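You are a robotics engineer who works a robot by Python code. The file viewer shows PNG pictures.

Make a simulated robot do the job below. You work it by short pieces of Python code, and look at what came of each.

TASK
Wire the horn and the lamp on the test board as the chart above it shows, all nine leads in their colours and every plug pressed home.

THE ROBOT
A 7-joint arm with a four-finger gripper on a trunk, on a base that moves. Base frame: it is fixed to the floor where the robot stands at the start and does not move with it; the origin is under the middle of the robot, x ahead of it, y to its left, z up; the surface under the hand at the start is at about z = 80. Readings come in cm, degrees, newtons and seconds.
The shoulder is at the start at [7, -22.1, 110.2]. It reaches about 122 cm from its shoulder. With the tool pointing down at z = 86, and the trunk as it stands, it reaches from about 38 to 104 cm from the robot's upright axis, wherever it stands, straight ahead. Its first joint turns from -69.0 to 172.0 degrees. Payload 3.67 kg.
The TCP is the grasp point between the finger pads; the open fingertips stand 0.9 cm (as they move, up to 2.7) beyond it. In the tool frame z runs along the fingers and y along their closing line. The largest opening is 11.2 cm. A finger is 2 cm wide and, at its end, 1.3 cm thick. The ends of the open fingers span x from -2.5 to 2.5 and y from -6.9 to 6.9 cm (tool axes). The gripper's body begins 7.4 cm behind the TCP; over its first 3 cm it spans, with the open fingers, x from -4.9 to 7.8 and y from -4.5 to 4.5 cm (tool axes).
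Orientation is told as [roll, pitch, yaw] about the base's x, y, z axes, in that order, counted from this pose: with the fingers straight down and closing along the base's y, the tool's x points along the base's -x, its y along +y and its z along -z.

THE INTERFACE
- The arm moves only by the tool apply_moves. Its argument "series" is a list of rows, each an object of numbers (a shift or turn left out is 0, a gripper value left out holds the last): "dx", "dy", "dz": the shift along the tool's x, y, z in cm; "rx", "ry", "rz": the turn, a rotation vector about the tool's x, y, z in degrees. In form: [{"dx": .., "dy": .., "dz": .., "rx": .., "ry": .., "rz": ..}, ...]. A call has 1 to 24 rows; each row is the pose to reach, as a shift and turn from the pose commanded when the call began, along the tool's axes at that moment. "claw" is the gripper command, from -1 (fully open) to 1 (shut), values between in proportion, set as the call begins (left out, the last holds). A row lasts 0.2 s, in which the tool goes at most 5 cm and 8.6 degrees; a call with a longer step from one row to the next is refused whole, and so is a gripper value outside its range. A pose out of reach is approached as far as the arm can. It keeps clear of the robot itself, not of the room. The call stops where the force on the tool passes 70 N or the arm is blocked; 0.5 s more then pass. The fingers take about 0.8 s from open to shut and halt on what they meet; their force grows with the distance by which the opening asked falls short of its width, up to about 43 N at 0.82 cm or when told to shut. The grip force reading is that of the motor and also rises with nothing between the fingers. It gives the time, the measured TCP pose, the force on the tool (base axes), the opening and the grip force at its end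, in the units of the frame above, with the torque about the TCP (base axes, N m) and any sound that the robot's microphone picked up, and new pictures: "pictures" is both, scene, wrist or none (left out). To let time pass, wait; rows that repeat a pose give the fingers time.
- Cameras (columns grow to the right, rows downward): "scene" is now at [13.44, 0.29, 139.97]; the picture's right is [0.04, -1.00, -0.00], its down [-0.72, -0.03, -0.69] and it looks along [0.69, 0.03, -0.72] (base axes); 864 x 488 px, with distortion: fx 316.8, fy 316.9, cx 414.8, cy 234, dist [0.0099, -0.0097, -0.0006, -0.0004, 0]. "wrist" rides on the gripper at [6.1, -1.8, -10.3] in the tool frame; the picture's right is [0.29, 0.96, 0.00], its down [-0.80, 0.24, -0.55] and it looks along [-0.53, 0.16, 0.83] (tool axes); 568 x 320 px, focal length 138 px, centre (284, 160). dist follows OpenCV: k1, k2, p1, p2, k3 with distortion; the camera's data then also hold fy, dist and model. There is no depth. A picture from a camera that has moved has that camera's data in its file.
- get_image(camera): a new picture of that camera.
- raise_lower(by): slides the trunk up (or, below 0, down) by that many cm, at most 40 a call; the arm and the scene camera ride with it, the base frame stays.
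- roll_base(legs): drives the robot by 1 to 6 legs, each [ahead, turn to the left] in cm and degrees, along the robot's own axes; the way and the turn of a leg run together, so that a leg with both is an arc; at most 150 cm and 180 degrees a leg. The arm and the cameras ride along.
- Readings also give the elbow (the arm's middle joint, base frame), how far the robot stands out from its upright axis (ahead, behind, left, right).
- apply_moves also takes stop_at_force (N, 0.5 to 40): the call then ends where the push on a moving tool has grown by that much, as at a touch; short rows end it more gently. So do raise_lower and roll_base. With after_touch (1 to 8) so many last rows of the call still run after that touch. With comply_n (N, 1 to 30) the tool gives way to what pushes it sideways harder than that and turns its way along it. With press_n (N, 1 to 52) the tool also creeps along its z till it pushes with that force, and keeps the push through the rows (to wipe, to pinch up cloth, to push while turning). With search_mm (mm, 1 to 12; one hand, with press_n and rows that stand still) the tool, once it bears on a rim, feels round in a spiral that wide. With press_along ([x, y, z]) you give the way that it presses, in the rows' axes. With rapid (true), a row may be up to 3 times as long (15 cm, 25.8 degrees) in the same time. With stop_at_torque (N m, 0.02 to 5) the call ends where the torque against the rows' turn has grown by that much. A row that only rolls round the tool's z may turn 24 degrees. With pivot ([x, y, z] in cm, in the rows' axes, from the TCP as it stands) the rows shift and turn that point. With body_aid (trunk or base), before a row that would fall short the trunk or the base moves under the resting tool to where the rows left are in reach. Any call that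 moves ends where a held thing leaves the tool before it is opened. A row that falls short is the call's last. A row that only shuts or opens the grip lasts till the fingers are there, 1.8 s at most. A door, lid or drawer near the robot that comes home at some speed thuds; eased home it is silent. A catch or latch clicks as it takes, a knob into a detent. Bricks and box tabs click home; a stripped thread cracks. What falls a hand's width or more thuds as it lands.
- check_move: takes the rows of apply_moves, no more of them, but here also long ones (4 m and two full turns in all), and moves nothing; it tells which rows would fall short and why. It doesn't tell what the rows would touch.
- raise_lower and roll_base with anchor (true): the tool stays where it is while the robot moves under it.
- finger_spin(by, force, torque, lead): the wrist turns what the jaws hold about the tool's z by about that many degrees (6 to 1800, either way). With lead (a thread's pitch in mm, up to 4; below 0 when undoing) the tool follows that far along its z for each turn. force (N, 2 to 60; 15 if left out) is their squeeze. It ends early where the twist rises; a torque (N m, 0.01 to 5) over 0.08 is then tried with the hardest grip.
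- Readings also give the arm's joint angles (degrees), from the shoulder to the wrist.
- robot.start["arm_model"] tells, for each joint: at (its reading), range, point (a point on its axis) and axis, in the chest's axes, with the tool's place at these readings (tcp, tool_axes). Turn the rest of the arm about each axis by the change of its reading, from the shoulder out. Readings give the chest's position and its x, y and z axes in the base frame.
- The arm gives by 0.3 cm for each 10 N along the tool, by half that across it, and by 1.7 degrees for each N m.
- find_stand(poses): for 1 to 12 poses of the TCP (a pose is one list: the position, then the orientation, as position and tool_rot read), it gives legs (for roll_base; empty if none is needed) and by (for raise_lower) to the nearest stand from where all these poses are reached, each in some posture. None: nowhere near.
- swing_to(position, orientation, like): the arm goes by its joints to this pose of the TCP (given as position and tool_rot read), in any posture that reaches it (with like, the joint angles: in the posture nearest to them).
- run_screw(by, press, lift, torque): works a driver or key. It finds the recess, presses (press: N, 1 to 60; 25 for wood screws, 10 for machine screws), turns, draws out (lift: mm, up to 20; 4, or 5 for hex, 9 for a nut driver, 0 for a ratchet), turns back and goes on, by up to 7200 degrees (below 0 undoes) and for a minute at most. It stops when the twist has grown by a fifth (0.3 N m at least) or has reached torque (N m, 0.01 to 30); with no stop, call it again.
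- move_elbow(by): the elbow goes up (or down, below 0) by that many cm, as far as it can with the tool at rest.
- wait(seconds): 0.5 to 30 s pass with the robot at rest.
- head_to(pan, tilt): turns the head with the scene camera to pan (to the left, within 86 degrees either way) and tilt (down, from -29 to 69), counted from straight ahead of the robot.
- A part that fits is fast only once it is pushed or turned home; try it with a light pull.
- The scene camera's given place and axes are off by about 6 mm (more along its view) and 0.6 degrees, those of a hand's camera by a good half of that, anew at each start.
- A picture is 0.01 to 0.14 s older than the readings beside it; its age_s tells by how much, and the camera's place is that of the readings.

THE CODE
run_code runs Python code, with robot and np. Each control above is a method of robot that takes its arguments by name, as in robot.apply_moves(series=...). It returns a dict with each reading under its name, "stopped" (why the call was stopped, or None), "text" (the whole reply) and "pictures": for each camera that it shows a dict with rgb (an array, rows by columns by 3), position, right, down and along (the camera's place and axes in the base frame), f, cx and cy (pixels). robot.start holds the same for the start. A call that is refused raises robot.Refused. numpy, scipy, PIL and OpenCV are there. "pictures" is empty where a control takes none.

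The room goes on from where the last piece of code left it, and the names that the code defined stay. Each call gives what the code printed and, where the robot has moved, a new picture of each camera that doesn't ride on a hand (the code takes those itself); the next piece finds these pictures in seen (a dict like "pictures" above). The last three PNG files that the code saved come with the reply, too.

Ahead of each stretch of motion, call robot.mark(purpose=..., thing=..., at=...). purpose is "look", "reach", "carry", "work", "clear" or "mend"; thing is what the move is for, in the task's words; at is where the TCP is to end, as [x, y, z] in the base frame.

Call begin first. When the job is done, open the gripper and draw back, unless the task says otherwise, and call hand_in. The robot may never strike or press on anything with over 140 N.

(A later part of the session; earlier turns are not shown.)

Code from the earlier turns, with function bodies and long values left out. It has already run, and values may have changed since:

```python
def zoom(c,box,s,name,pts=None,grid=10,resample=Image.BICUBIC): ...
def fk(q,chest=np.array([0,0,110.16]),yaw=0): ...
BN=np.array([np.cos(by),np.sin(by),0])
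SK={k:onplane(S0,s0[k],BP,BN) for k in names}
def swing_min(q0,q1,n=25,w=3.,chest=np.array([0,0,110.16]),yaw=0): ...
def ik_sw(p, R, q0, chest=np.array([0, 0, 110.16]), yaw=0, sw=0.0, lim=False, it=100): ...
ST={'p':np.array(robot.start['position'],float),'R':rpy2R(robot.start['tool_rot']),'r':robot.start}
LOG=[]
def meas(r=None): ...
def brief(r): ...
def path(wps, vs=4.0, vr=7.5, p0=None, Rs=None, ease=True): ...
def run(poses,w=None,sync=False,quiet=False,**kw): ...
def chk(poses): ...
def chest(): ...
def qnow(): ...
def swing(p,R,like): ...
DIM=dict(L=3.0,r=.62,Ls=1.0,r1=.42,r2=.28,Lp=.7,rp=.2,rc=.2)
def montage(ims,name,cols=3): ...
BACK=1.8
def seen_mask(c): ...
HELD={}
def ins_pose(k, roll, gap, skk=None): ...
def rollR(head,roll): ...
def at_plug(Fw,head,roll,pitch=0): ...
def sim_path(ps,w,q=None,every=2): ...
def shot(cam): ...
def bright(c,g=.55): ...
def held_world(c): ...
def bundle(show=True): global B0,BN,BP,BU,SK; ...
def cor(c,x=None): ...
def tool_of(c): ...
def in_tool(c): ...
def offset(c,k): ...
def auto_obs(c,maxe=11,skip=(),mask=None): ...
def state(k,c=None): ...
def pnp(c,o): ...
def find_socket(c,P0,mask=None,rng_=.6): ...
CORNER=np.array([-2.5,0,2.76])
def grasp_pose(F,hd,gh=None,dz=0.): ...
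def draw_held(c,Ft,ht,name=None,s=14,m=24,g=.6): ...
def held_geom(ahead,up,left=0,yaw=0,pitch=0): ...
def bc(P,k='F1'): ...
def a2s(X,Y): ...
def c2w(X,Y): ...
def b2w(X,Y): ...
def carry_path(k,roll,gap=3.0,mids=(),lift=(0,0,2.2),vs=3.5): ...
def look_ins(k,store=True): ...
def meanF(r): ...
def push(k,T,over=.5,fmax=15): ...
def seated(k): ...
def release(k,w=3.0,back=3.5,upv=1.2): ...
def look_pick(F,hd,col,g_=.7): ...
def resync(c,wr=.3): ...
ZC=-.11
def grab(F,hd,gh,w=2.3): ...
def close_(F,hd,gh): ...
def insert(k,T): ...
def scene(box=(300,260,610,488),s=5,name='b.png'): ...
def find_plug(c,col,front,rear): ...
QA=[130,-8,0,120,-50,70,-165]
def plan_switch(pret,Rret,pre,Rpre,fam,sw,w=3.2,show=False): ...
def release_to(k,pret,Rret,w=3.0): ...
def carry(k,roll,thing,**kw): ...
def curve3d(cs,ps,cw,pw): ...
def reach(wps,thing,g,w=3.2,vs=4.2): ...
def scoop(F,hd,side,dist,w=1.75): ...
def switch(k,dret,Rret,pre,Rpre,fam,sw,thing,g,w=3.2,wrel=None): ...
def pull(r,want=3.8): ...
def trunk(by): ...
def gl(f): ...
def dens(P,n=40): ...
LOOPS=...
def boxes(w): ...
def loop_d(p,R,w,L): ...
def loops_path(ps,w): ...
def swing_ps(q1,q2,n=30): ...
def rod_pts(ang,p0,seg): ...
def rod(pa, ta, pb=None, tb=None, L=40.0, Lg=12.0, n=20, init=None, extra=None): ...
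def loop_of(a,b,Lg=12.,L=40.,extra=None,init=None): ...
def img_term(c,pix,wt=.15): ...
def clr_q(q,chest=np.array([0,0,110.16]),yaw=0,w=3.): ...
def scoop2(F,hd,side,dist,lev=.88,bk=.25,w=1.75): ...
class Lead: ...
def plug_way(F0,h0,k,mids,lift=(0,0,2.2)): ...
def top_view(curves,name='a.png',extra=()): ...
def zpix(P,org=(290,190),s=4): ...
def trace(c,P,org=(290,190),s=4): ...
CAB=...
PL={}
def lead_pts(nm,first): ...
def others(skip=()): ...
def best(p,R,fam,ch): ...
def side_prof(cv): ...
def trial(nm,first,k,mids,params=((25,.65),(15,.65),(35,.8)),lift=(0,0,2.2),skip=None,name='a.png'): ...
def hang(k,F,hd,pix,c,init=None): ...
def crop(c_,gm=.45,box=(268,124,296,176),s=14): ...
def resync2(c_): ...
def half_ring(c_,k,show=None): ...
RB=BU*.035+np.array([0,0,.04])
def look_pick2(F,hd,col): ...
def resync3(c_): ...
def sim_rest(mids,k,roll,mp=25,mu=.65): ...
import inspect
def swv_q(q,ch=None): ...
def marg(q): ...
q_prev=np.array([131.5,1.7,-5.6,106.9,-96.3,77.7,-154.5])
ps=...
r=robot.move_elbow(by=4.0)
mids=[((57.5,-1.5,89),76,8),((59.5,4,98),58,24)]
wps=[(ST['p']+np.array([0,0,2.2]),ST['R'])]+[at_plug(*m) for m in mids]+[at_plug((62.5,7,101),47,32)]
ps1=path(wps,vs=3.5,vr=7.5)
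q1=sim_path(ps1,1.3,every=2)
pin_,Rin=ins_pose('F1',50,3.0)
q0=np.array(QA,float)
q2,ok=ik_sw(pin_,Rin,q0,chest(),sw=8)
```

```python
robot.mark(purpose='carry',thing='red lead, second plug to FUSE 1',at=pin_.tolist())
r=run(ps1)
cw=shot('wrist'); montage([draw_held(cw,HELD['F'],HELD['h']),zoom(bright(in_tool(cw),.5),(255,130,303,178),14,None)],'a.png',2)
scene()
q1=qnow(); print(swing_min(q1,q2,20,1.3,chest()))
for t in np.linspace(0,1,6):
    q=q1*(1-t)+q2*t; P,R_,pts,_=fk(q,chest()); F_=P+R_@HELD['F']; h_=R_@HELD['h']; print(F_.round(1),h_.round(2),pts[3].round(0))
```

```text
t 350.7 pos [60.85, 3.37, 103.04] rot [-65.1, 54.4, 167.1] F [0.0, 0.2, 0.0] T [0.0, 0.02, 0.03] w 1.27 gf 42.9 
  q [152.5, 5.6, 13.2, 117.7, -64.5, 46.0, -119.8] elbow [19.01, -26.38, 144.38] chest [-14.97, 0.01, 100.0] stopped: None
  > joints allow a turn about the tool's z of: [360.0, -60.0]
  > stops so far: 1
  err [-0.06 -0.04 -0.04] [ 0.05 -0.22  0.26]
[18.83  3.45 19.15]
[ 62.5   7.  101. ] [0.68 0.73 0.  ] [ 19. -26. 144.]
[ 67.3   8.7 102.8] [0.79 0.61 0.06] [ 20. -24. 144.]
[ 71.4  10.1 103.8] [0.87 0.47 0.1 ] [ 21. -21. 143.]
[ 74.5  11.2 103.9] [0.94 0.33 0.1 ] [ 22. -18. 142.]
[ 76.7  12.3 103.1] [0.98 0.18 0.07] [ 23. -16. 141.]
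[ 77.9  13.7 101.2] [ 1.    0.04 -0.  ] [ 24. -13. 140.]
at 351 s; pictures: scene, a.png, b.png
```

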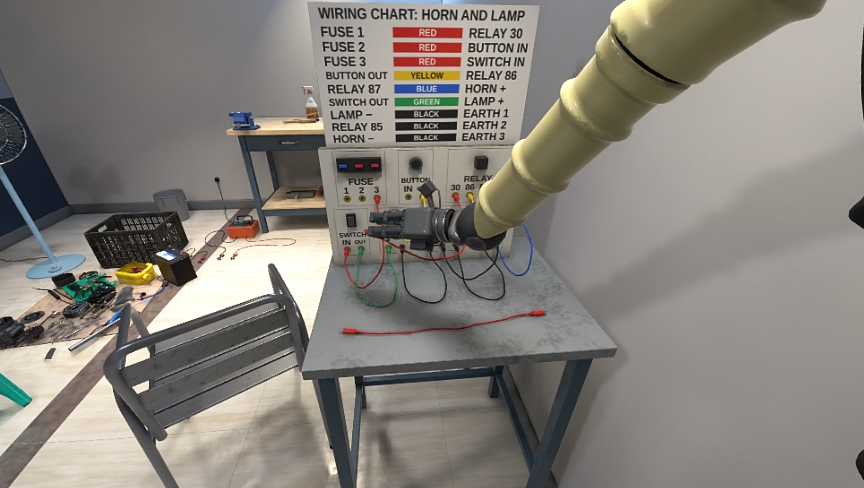

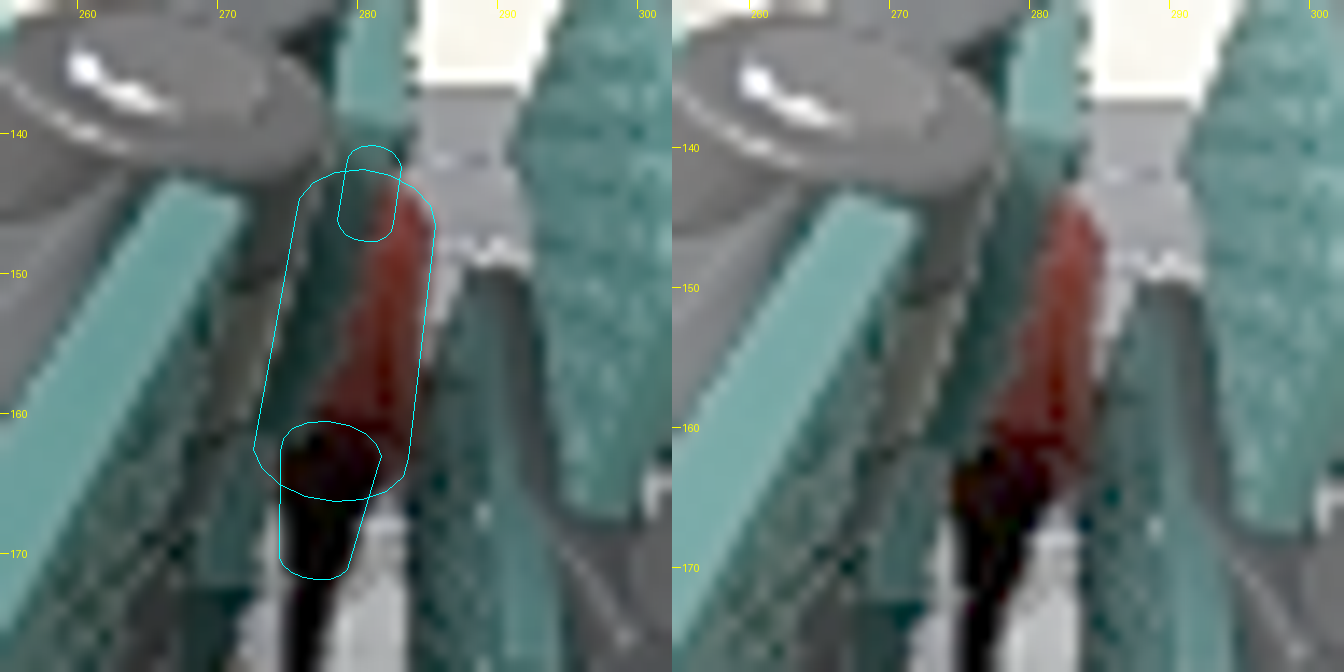

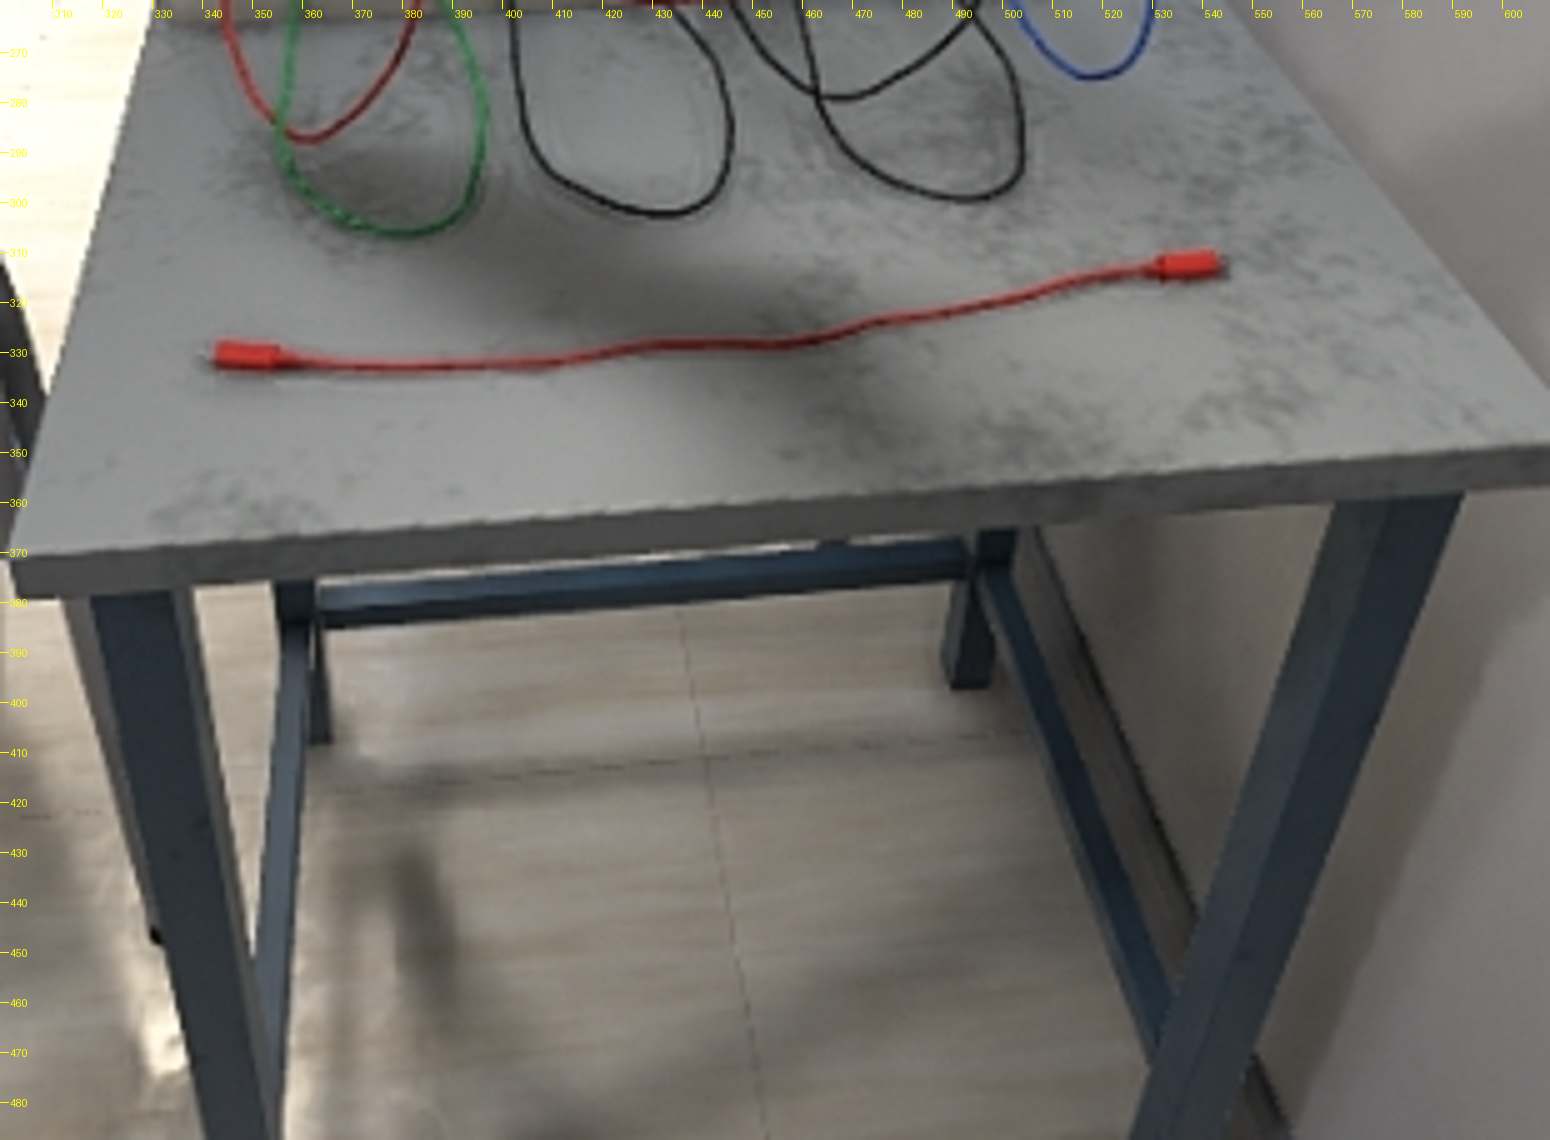

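```python
r=swing(pin_,Rin,q2)
Wc,T=look_ins('F1'); d_=half_ring(Wc,'F1')-RB; print('T',T.round(2),'d_',d_.round(2),'RB',RB.round(2))
scene(box=(300,140,620,380),s=4)
```

```text
t 353.7 pos [74.3, 11.73, 102.81] rot [-76.2, 37.9, 114.3] F [0.1, -0.4, -0.7] T [0.02, -0.01, 0.02] w 1.27 gf 43.0 
  q [144.9, -8.0, 25.3, 103.3, 17.1, 40.1, -148.3] elbow [24.21, -13.44, 140.05] chest [-15.09, -0.18, 99.99] stopped: None
  > stops so far: 1
F2 [-0.1  -0.07] 8.2 1.0  | BIN [-0.15 -0.1 ] 6.9 1.0  | 
pnp [-0.08 -0.02  0.03] [-0.03 -0.08 -0.13] rms px 0.02
F1 tip: gap 2.27  left 0.03  up 0.02  axis: left 0.2 up 0.1 deg
F1 ring offset left,up [-0.05  0.06] rms 11.9
T [-2.27 -0.06  0.02] d_ [ 0.   -0.08  0.02] RB [-0.    0.03  0.04]
at 354 s; pictures: scene, a.png, b.png
```

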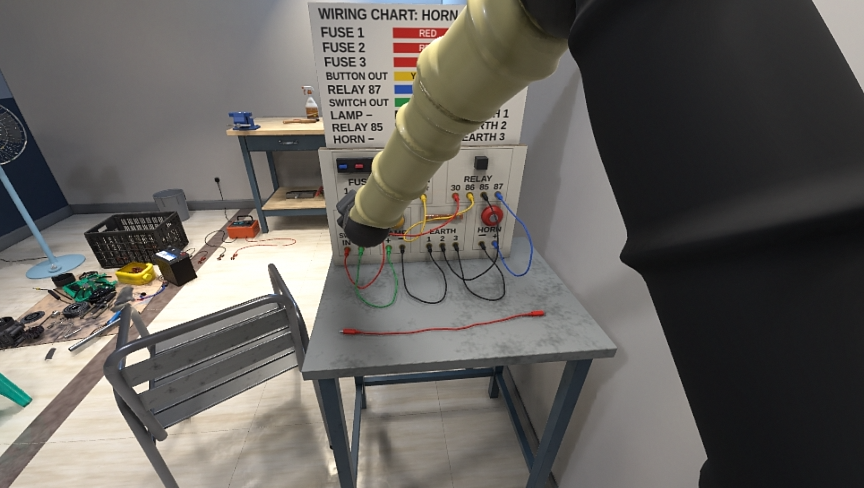

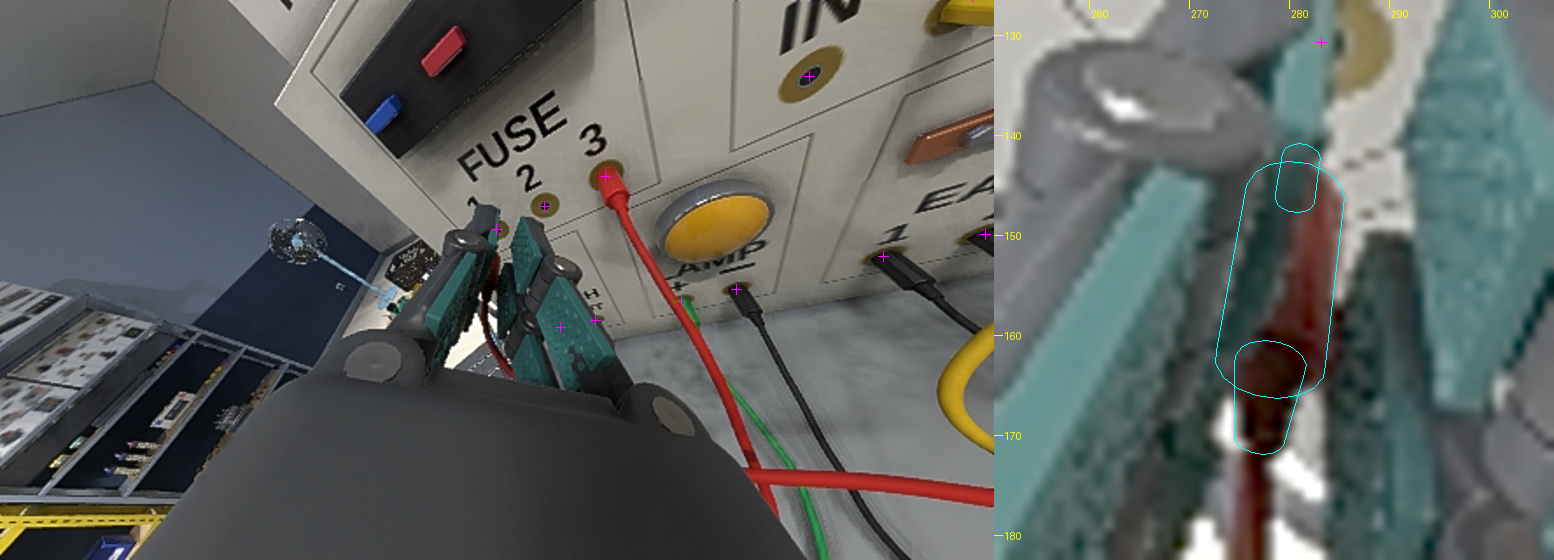

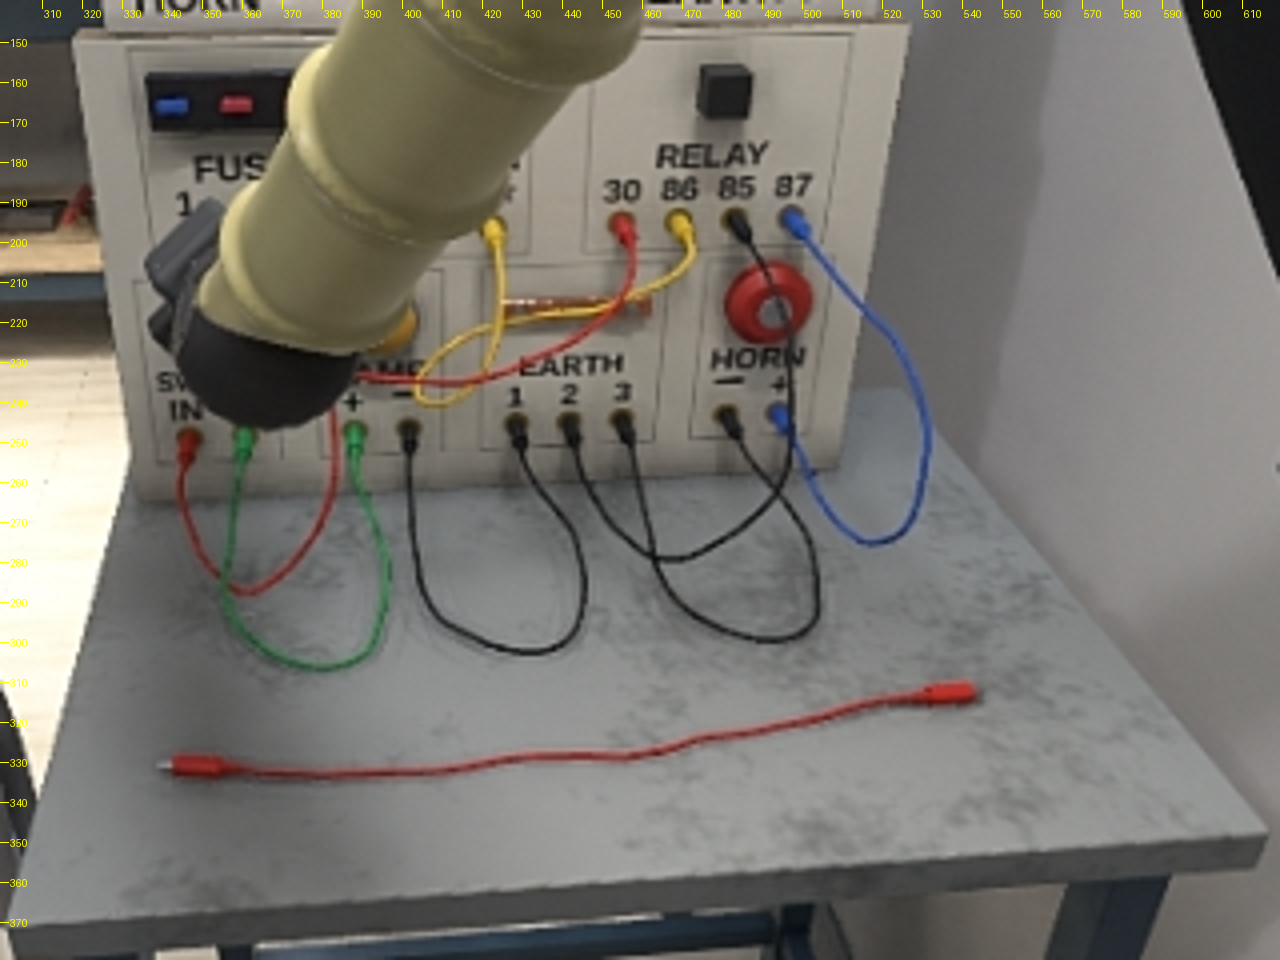

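```python
ok=insert('F1',T-.4*d_); brief(ST['r'])
```

```text
t 356.7 pos [77.24, 11.73, 102.8] rot [-75.6, 37.8, 114.9] F [-12.2, -1.3, -0.6] T [-0.07, 0.22, 0.13] w 1.27 gf 43.1 
  q [142.7, -8.1, 24.3, 98.9, 16.2, 37.0, -148.5] elbow [25.75, -13.46, 138.66] chest [-15.18, -0.03, 100.03] stopped: None
  > joints allow a turn about the tool's z of: [360.0, -10.0]
  > heard: snap
  > stops so far: 1
  err [-0.51 -0.07  0.01] [-0.08  0.5   0.35]
pull N 3.1 [] None
BIN [-0.   -0.01] 7.1 1.0  | 
pnp [-0.   -0.01 -0.  ] [ 0.01  0.   -0.01] rms px 0.0
F1 tip: gap -0.61  left -0.00  up 0.07  axis: left 0.1 up 0.1 deg
socket from finger corner: ahead,left,up [ 1.89 -0.06  0.71]
SEATED
t 357.6 pos [77.21, 11.76, 102.76] rot [-76.3, 37.8, 114.1] F [3.2, 0.1, 0.7] T [0.03, -0.03, -0.02] w 1.27 gf 42.6 
  q [142.9, -8.4, 24.2, 99.1, 16.5, 38.0, -148.3] elbow [25.52, -13.03, 138.56] chest [-14.98, -0.08, 100.05] stopped: None
  > mean force: [3.09, 0.44, -0.42]
  > joints allow a turn about the tool's z of: [360.0, -10.0]
  > stops so far: 1
at 358 s; pictures: scene, a.png
```

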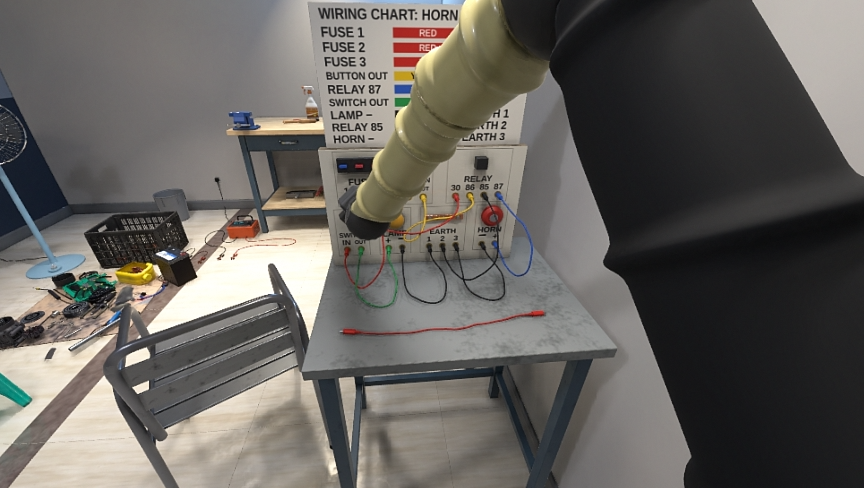

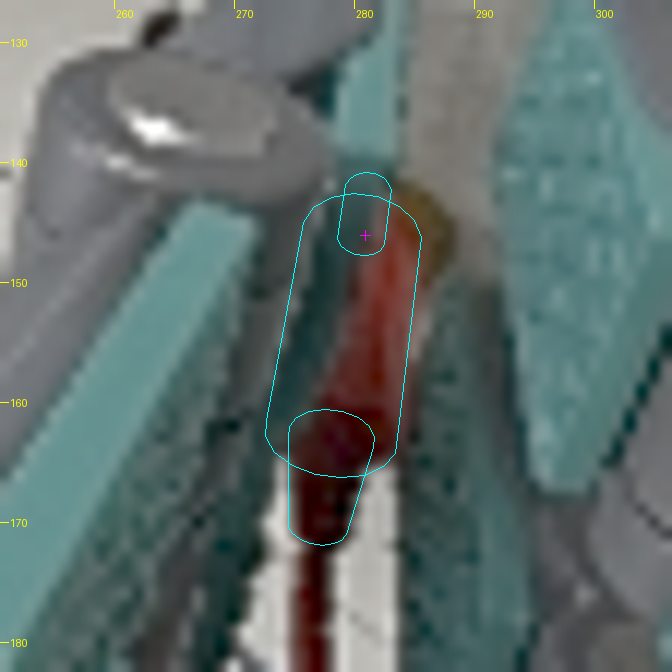

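```python
print(CORNER,DIM,BACK,ZC)
for k in ('F2','BIN'):
  for fam,rolls in (('A',(15,20,25,30,35,40,45)),('B',(-20,-15,-10,-5,0,5))):
    print(k,fam,[(ro,)+tuple(round(float(x)) for x in best(*ins_pose(k,ro,-.3),fam,chest())) for ro in rolls])
```

```text
[-2.5   0.    2.76] {'L': 2.55, 'r': 0.6, 'Ls': 1.0, 'r1': 0.39, 'r2': 0.26, 'Lp': 0.7, 'rp': 0.24, 'rc': 0.2} 1.8 -0.11
F2 A [(15, -1, 2), (20, -1, 2), (25, 6, 2), (30, 7, 2), (35, 9, 7), (40, 14, 2), (45, 14, 2)]
F2 B [(-20, 16, 2), (-15, 16, 2), (-10, 17, 2), (-5, 17, 2), (0, 18, 2), (5, 18, 2)]
BIN A [(15, 6, 7), (20, 12, 2), (25, 12, 2), (30, 14, 7), (35, 20, 2), (40, 21, 2), (45, 22, 7)]
BIN B [(-20, 23, 2), (-15, 24, 2), (-10, 24, 2), (-5, 25, 2), (0, 25, 2), (5, 23, 7)]
at 358 s; pictures: none, as the robot has not moved
```

```python
c=shot('scene'); zoom(c,(300,170,620,410),4,'b.png')
cw=shot('wrist'); zoom(bright(cw,.8),(0,0,568,320),2.5,'a.png',grid=0)
for k,L in LOOPS.items(): print(k,L[::max(1,len(L)//8)].round(0).tolist())
```

```text
SIN-F3 [[77.0, 15.0, 86.0], [72.0, 15.0, 84.0], [68.0, 12.0, 83.0], [65.0, 8.0, 85.0], [65.0, 5.0, 88.0], [67.0, 4.0, 93.0], [70.0, 4.0, 97.0], [74.0, 5.0, 100.0]]
E2-R85 [[78.0, -13.0, 86.0], [74.0, -14.0, 84.0], [69.0, -16.0, 83.0], [66.0, -19.0, 85.0], [66.0, -23.0, 89.0], [68.0, -24.0, 93.0], [71.0, -25.0, 97.0], [75.0, -24.0, 100.0]]
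H--E3 [[79.0, -25.0, 86.0], [74.0, -26.0, 85.0], [69.0, -27.0, 83.0], [65.0, -26.0, 81.0], [63.0, -22.0, 80.0], [65.0, -18.0, 81.0], [70.0, -17.0, 82.0], [75.0, -17.0, 84.0]]
L--E1 [[78.0, -1.0, 86.0], [73.0, -0.0, 84.0], [68.0, -1.0, 82.0], [64.0, -3.0, 80.0], [62.0, -8.0, 80.0], [65.0, -12.0, 81.0], [70.0, -12.0, 83.0], [74.0, -10.0, 85.0]]
yel [[78.0, -7.0, 101.0], [73.0, -7.0, 99.0], [70.0, -5.0, 96.0], [70.0, -1.0, 95.0], [73.0, -4.0, 98.0], [73.0, -9.0, 99.0], [73.0, -14.0, 100.0], [75.0, -18.0, 101.0]]
SOUT-L+ [[77.0, 11.0, 86.0], [72.0, 11.0, 84.0], [68.0, 11.0, 82.0], [63.0, 9.0, 81.0], [61.0, 5.0, 80.0], [64.0, 1.0, 81.0], [69.0, 1.0, 83.0], [74.0, 2.0, 85.0]]
H+-R87 [[79.0, -29.0, 86.0], [74.0, -29.0, 84.0], [69.0, -30.0, 84.0], [65.0, -31.0, 86.0], [64.0, -32.0, 91.0], [67.0, -32.0, 96.0], [71.0, -30.0, 99.0], [75.0, -28.0, 100.0]]
at 358 s; pictures: b.png, a.png
```

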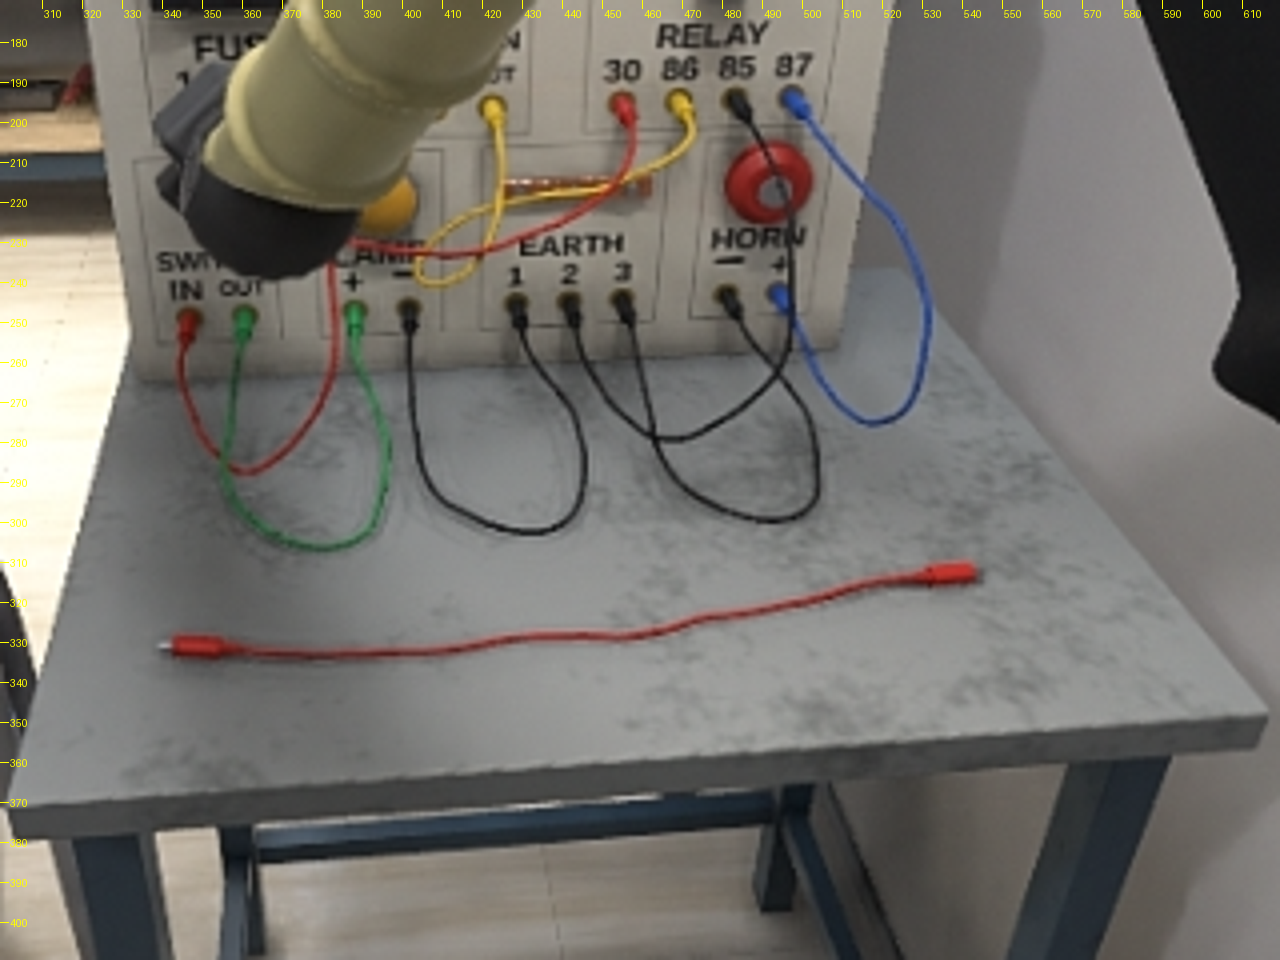

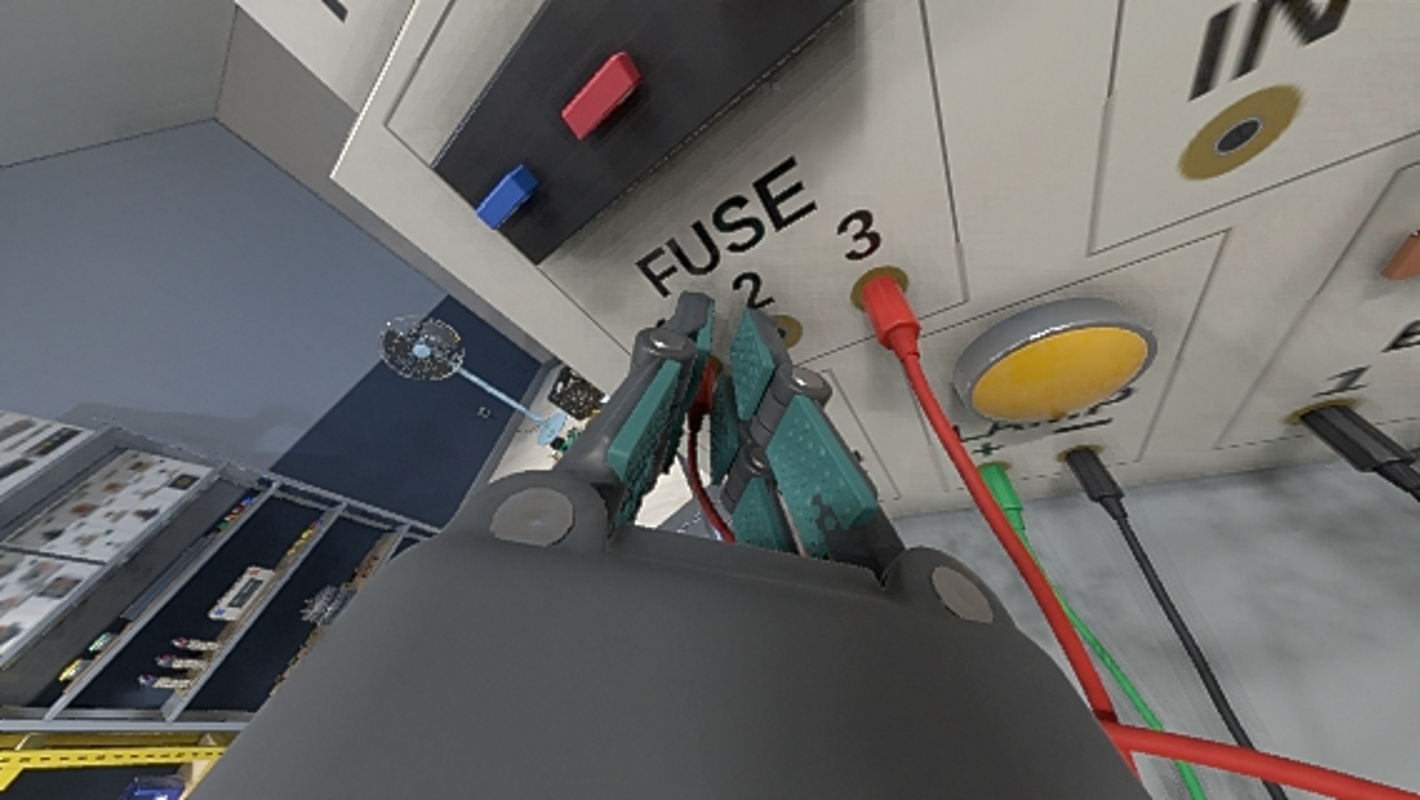

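```python
o_=(300,170)
pix=zpix([(360,243),(400,250),(450,254),(500,247),(550,228),(600,198),(625,170),(632,140)],o_,4)
ini=dens([SK['F1']-BN*3.55,SK['F1']-BN*8-[0,1,1],np.array([68,0,97.]),SK['R30']-BN*8+[0,1,-1],SK['R30']-BN*3.55],21)
LOOPS['F1-R30']=dens(rod(SK['F1']-BN*3.55,-BN,SK['R30']-BN*3.55,BN,L=40.2,Lg=9.5,init=ini,extra=img_term(c,pix)))
L=LOOPS['F1-R30']; print(L[::max(1,len(L)//12)].round(1).tolist())
def plug_clr(p,R,w,k):
    return min(loop_d(p,R,w,np.array([SK[k]-BN*s]))-r_ for s,r_ in [(0,.6),(1,.6),(2,.6),(2.55,.6),(3,.33),(3.55,.26)])
for roll in (25,30,33,36,40,45):
    p_,R_=ins_pose('F2',roll,0)
    print(roll,[ (w,round(plug_clr(p_,R_,w,'F1'),2),round(plug_clr(p_,R_,w,'F3'),2),round(loop_d(p_,R_,w,LOOPS['SIN-F3']),2),round(loop_d(p_,R_,w,LOOPS['F1-R30']),2)) for w in (1.3,2.0)])
    out=[]
    for sw in (-12,-8,-4,0,4,8):
        q0=np.array(QA,float); q0[4]=-2; q,ok=ik_sw(*ins_pose('F2',roll,1),q0,chest(),sw=sw); out.append((sw,round(q[1]),round(q[6])))
    print('    ',out)
for roll in (-15,-10,0):
    p_,R_=ins_pose('BIN',roll,0)
    print('BIN',roll,[ (w,round(plug_clr(p_,R_,w,'BOUT'),2),round(loop_d(p_,R_,w,LOOPS['yel']),2),round(loop_d(p_,R_,w,LOOPS['F1-R30']),2)) for w in (1.3,2.0)])
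```

```text
[[77.4, 13.7, 101.2], [74.4, 12.9, 100.8], [72.1, 11.1, 100.0], [70.5, 8.6, 99.1], [69.4, 5.8, 98.3], [68.8, 2.8, 97.7], [68.5, -0.2, 97.2], [68.5, -3.3, 96.9], [68.9, -6.3, 97.1], [69.7, -9.2, 97.8], [71.0, -11.9, 98.6], [73.0, -14.1, 99.7], [75.6, -15.3, 100.7], [78.6, -15.8, 101.2]]
25 [(1.3, np.float64(1.07), np.float64(0.78), np.float64(0.29), np.float64(1.12)), (2.0, np.float64(0.8), np.float64(0.43), np.float64(0.0), np.float64(1.12))]
     [(-12, -21, -154), (-8, -19, -161), (-4, -16, -166), (0, -13, -172), (4, -10, -177), (8, -7, -182)]
30 [(1.3, np.float64(1.15), np.float64(0.62), np.float64(0.14), np.float64(0.77)), (2.0, np.float64(0.93), np.float64(0.27), np.float64(0.0), np.float64(0.77))]
     [(-12, -21, -146), (-8, -18, -152), (-4, -15, -158), (0, -13, -164), (4, -10, -169), (8, -7, -175)]
33 [(1.3, np.float64(1.22), np.float64(0.51), np.float64(0.03), np.float64(0.59)), (2.0, np.float64(1.03), np.float64(0.16), np.float64(0.0), np.float64(0.59))]
     [(-12, -21, -142), (-8, -18, -148), (-4, -15, -154), (0, -13, -159), (4, -10, -165), (8, -7, -170)]
36 [(1.3, np.float64(1.29), np.float64(0.39), np.float64(0.0), np.float64(0.47)), (2.0, np.float64(1.14), np.float64(0.04), np.float64(0.0), np.float64(0.47))]
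     [(-12, -21, -137), (-8, -18, -143), (-4, -15, -149), (0, -12, -155), (4, -10, -160), (8, -7, -165)]
40 [(1.3, np.float64(1.41), np.float64(0.22), np.float64(0.0), np.float64(0.38)), (2.0, np.float64(1.3), np.float64(-0.13), np.float64(0.0), np.float64(0.38))]
     [(-12, -21, -131), (-8, -18, -137), (-4, -15, -143), (0, -12, -149), (4, -9, -154), (8, -7, -159)]
45 [(1.3, np.float64(1.58), np.float64(-0.01), np.float64(0.0), np.float64(0.26)), (2.0, np.float64(1.51), np.float64(-0.36), np.float64(0.0), np.float64(0.26))]
     [(-12, -21, -125), (-8, -18, -130), (-4, -15, -136), (0, -12, -141), (4, -9, -147), (8, -6, -152)]
BIN -15 [(1.3, np.float64(1.06), np.float64(1.56), np.float64(2.6)), (2.0, np.float64(0.71), np.float64(1.49), np.float64(2.6))]
BIN -10 [(1.3, np.float64(1.1), np.float64(1.24), np.float64(2.95)), (2.0, np.float64(0.75), np.float64(1.22), np.float64(2.95))]
BIN 0 [(1.3, np.float64(1.16), np.float64(0.64), np.float64(3.7)), (2.0, np.float64(0.81), np.float64(0.54), np.float64(3.7))]
at 358 s; pictures: none, as the robot has not moved
```

```python
c=scene(box=(300,170,620,410),s=4)
FL,hL=find_plug(c,'red',zpix((172,646),o_),zpix((222,646),o_))
FR,hR=find_plug(c,'red',zpix((976,572),o_),zpix((930,574),o_))
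print(PL['redCL'],PL['redCR'],np.round(CAB['redC'],1).tolist())
print(trace(c,[(260,651),(340,652),(420,649),(500,640),(560,635),(620,636),(680,622),(740,611),(800,598),(860,581)],o_).round(1).tolist())
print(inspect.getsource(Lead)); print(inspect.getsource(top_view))
```

```text
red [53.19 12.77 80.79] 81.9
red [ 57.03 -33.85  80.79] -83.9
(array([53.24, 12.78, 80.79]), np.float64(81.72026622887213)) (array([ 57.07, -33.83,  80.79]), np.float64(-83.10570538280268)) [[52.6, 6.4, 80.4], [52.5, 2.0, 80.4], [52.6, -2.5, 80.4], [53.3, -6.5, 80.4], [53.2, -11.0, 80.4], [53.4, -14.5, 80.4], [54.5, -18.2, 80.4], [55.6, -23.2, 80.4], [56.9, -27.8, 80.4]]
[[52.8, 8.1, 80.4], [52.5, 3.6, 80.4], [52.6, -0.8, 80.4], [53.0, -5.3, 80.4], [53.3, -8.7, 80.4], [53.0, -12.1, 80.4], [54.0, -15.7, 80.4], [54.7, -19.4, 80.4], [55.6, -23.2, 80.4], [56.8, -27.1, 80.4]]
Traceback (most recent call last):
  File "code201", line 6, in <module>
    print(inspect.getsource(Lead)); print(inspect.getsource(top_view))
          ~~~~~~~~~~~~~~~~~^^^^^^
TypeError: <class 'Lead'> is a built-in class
at 358 s; pictures: b.png, c.png
```

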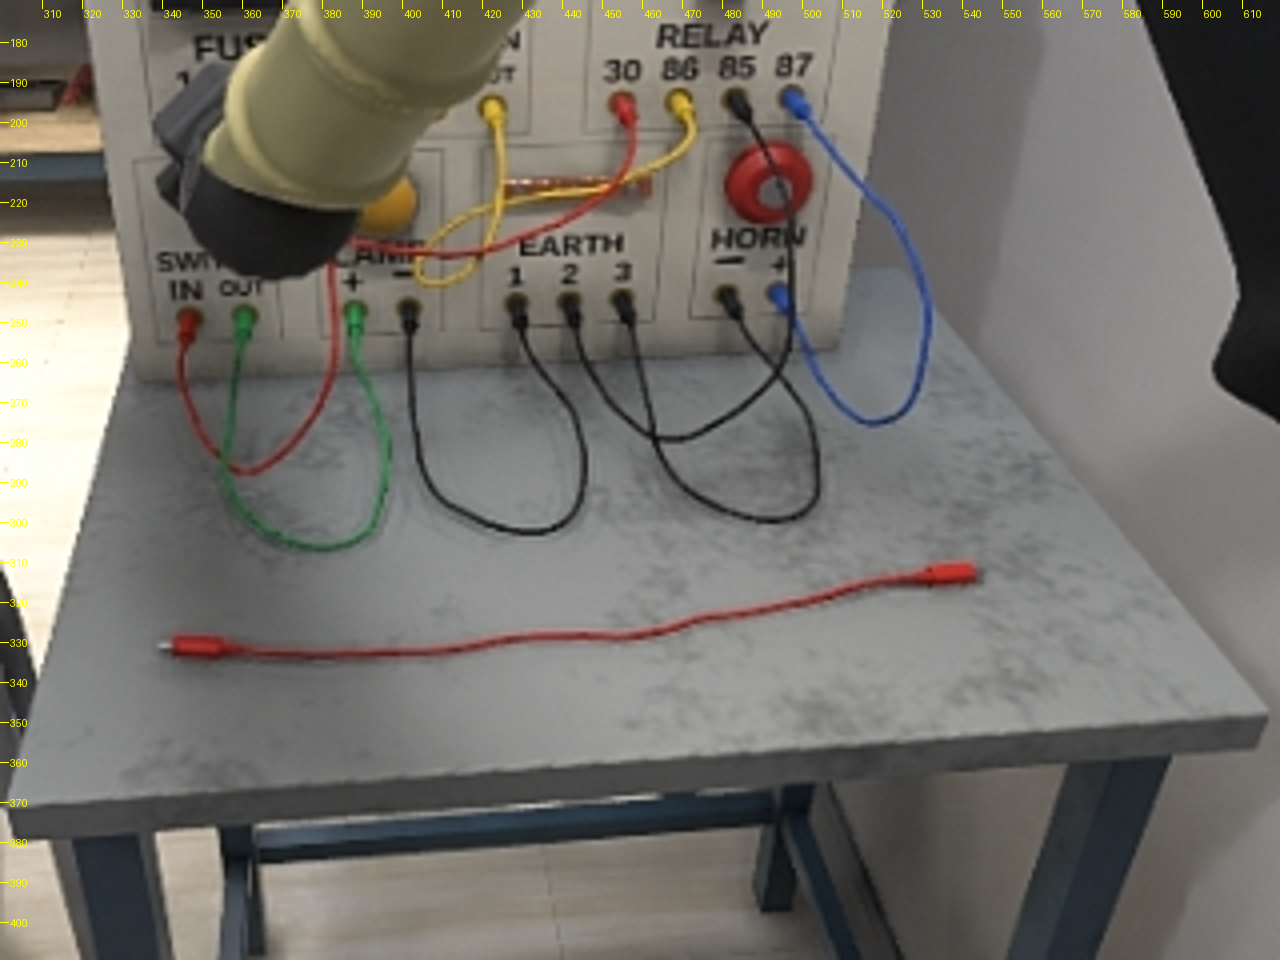

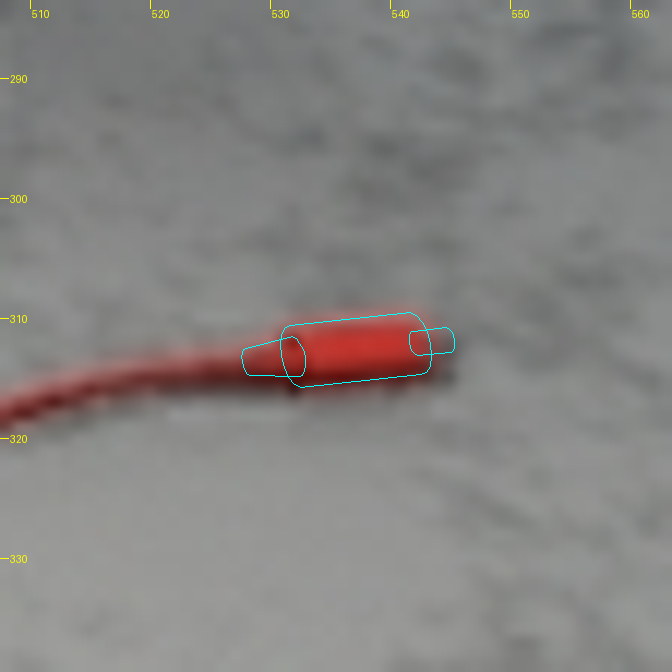

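```python
PL['redCL']=(FL,hL); PL['redCR']=(FR,hR)
midsC=[((53.5,13,89),76,8),((56,12,98),60,22),((62,10.5,102.5),42,30),((72,9,104),17,32)]
ps_,cv=trial('redC','L','F2',midsC,skip=tuple(n for n in CAB))
g,Rg=grasp_pose(FL,hL,dz=ZC); print(g)
for sw in (-15,-10,-5,0,5,10,15):
    q0=np.array(QA,float); q0[4]=-82; q,ok=ik_sw(g,Rg,q0,chest(),sw=sw); print(sw,q.round(0),ok,fk(q,chest())[2][3].round(0),marg(q))
```

```text
25 0.65 (array([ 57.5, -19.2,  80.8]), -116, -1) [(5.8, 0.0, 0.7), (8.0, 0.0, 1.0), (10.2, 0.0, 1.4), (12.3, 0.0, 2.1), (14.4, 0.1, 2.9), (16.4, 0.1, 3.9), (18.3, 0.1, 5.1)]
15 0.65 (array([ 57.2, -18.4,  80.8]), -116, 0) [(5.8, 0.0, 0.6), (8.0, 0.0, 0.8), (10.2, 0.0, 1.2), (12.4, 0.1, 1.8), (14.5, 0.1, 2.5), (16.5, 0.1, 3.5), (18.4, 0.2, 4.7)]
35 0.8 (array([ 57.9, -20.2,  80.7]), -116, -2) [(5.8, 0.0, 0.8), (8.0, 0.0, 1.2), (10.1, 0.0, 1.8), (12.2, 0.0, 2.6), (14.3, 0.0, 3.5), (16.2, 0.0, 4.5), (18.1, 0.0, 5.7)]
[52.67  9.1  83.29]
-15 [ 136.  -19.   -1.  116.  -72.   81. -157.] True [ 29.  -5. 133.] (4, np.int64(2))
-10 [ 136.  -15.    1.  116.  -74.   77. -158.] True [ 30.  -8. 133.] (8, np.int64(2))
-5 [ 135.  -11.    4.  116.  -76.   72. -160.] True [ 30. -12. 134.] (12, np.int64(2))
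0 [ 135.   -7.    7.  116.  -78.   68. -161.] True [ 31. -15. 134.] (11, np.int64(7))
5 [ 134.   -3.   10.  116.  -80.   64. -161.] True [ 32. -19. 134.] (11, np.int64(7))
10 [ 134.    1.   13.  116.  -82.   59. -162.] True [ 32. -22. 133.] (10, np.int64(7))
15 [ 133.    5.   16.  116.  -84.   55. -163.] True [ 33. -26. 133.] (9, np.int64(7))
at 358 s; pictures: a.png
```

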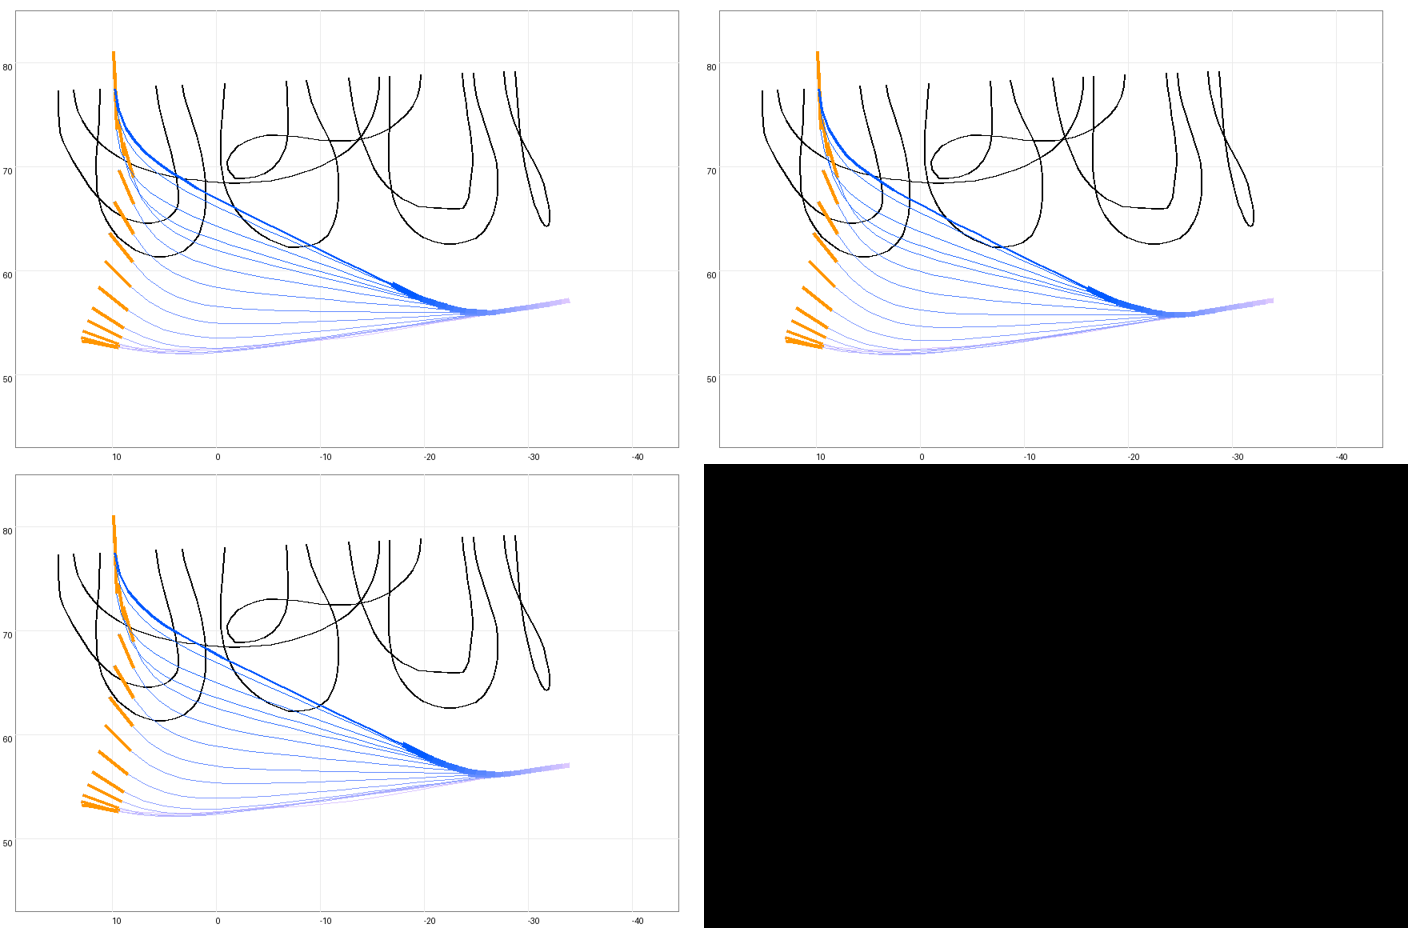

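```python
import time
opts={'a':[((53,16,88),82,6),((53,23,98),72,18),((60,21.5,103),48,28),((71,13.5,104),18,32)],
      'b':[((53,17,88),82,6),((53,26,98),72,18),((60,23.5,103),48,28),((71,14,104),18,32)],
      'c':[((52.5,18,88),82,6),((52,28,99),72,18),((60,25.5,104),48,28),((71,15,104),18,32)],
      'd':[((53.5,16,88),82,6),((56,24,100),72,18),((63,23,104),48,28),((72,14,104),18,32)]}
ims=[]
for k_,m_ in opts.items():
    ps_,FH=plug_way(FL,hL,'F2',m_)
    Ld=Lead(lead_pts('redC','L'),mp=25,mu=.65,L=40.2); cv=Ld.follow(FH); print(k_,Ld.free(),[tuple(float(v) for v in t) for t in side_prof(cv)][1:8])
    ims.append(top_view(cv,None,[]).crop((0,20,880,600)).resize((704,464)))
montage(ims,'a.png',2)
```

```text
a (array([ 53.5, -15.1,  80.8]), -120, 1) [(5.8, 0.0, 0.5), (8.0, 0.1, 0.7), (10.2, 0.3, 1.0), (12.4, 0.5, 1.5), (14.5, 0.7, 2.3), (16.5, 0.9, 3.2), (18.4, 1.2, 4.4)]
b (array([ 52.9, -13. ,  80.8]), -124, 2) [(5.8, 0.0, 0.4), (8.0, 0.0, 0.4), (10.2, 0.1, 0.5), (12.4, 0.2, 0.9), (14.6, 0.3, 1.5), (16.6, 0.4, 2.4), (18.5, 0.6, 3.6)]
c (array([ 52.3, -10.3,  80.8]), -123, 2) [(5.8, 0.0, 0.3), (8.0, 0.0, 0.2), (10.2, 0.2, 0.2), (12.5, 0.3, 0.4), (14.6, 0.6, 0.9), (16.7, 0.9, 1.8), (18.5, 1.2, 2.9)]
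d (array([ 53.9, -12.9,  80.8]), -123, 3) [(5.8, 0.0, 0.3), (8.0, 0.0, 0.2), (10.2, 0.0, 0.2), (12.5, 0.1, 0.5), (14.6, 0.1, 1.1), (16.7, 0.2, 2.0), (18.6, 0.3, 3.1)]
at 358 s; pictures: a.png
```

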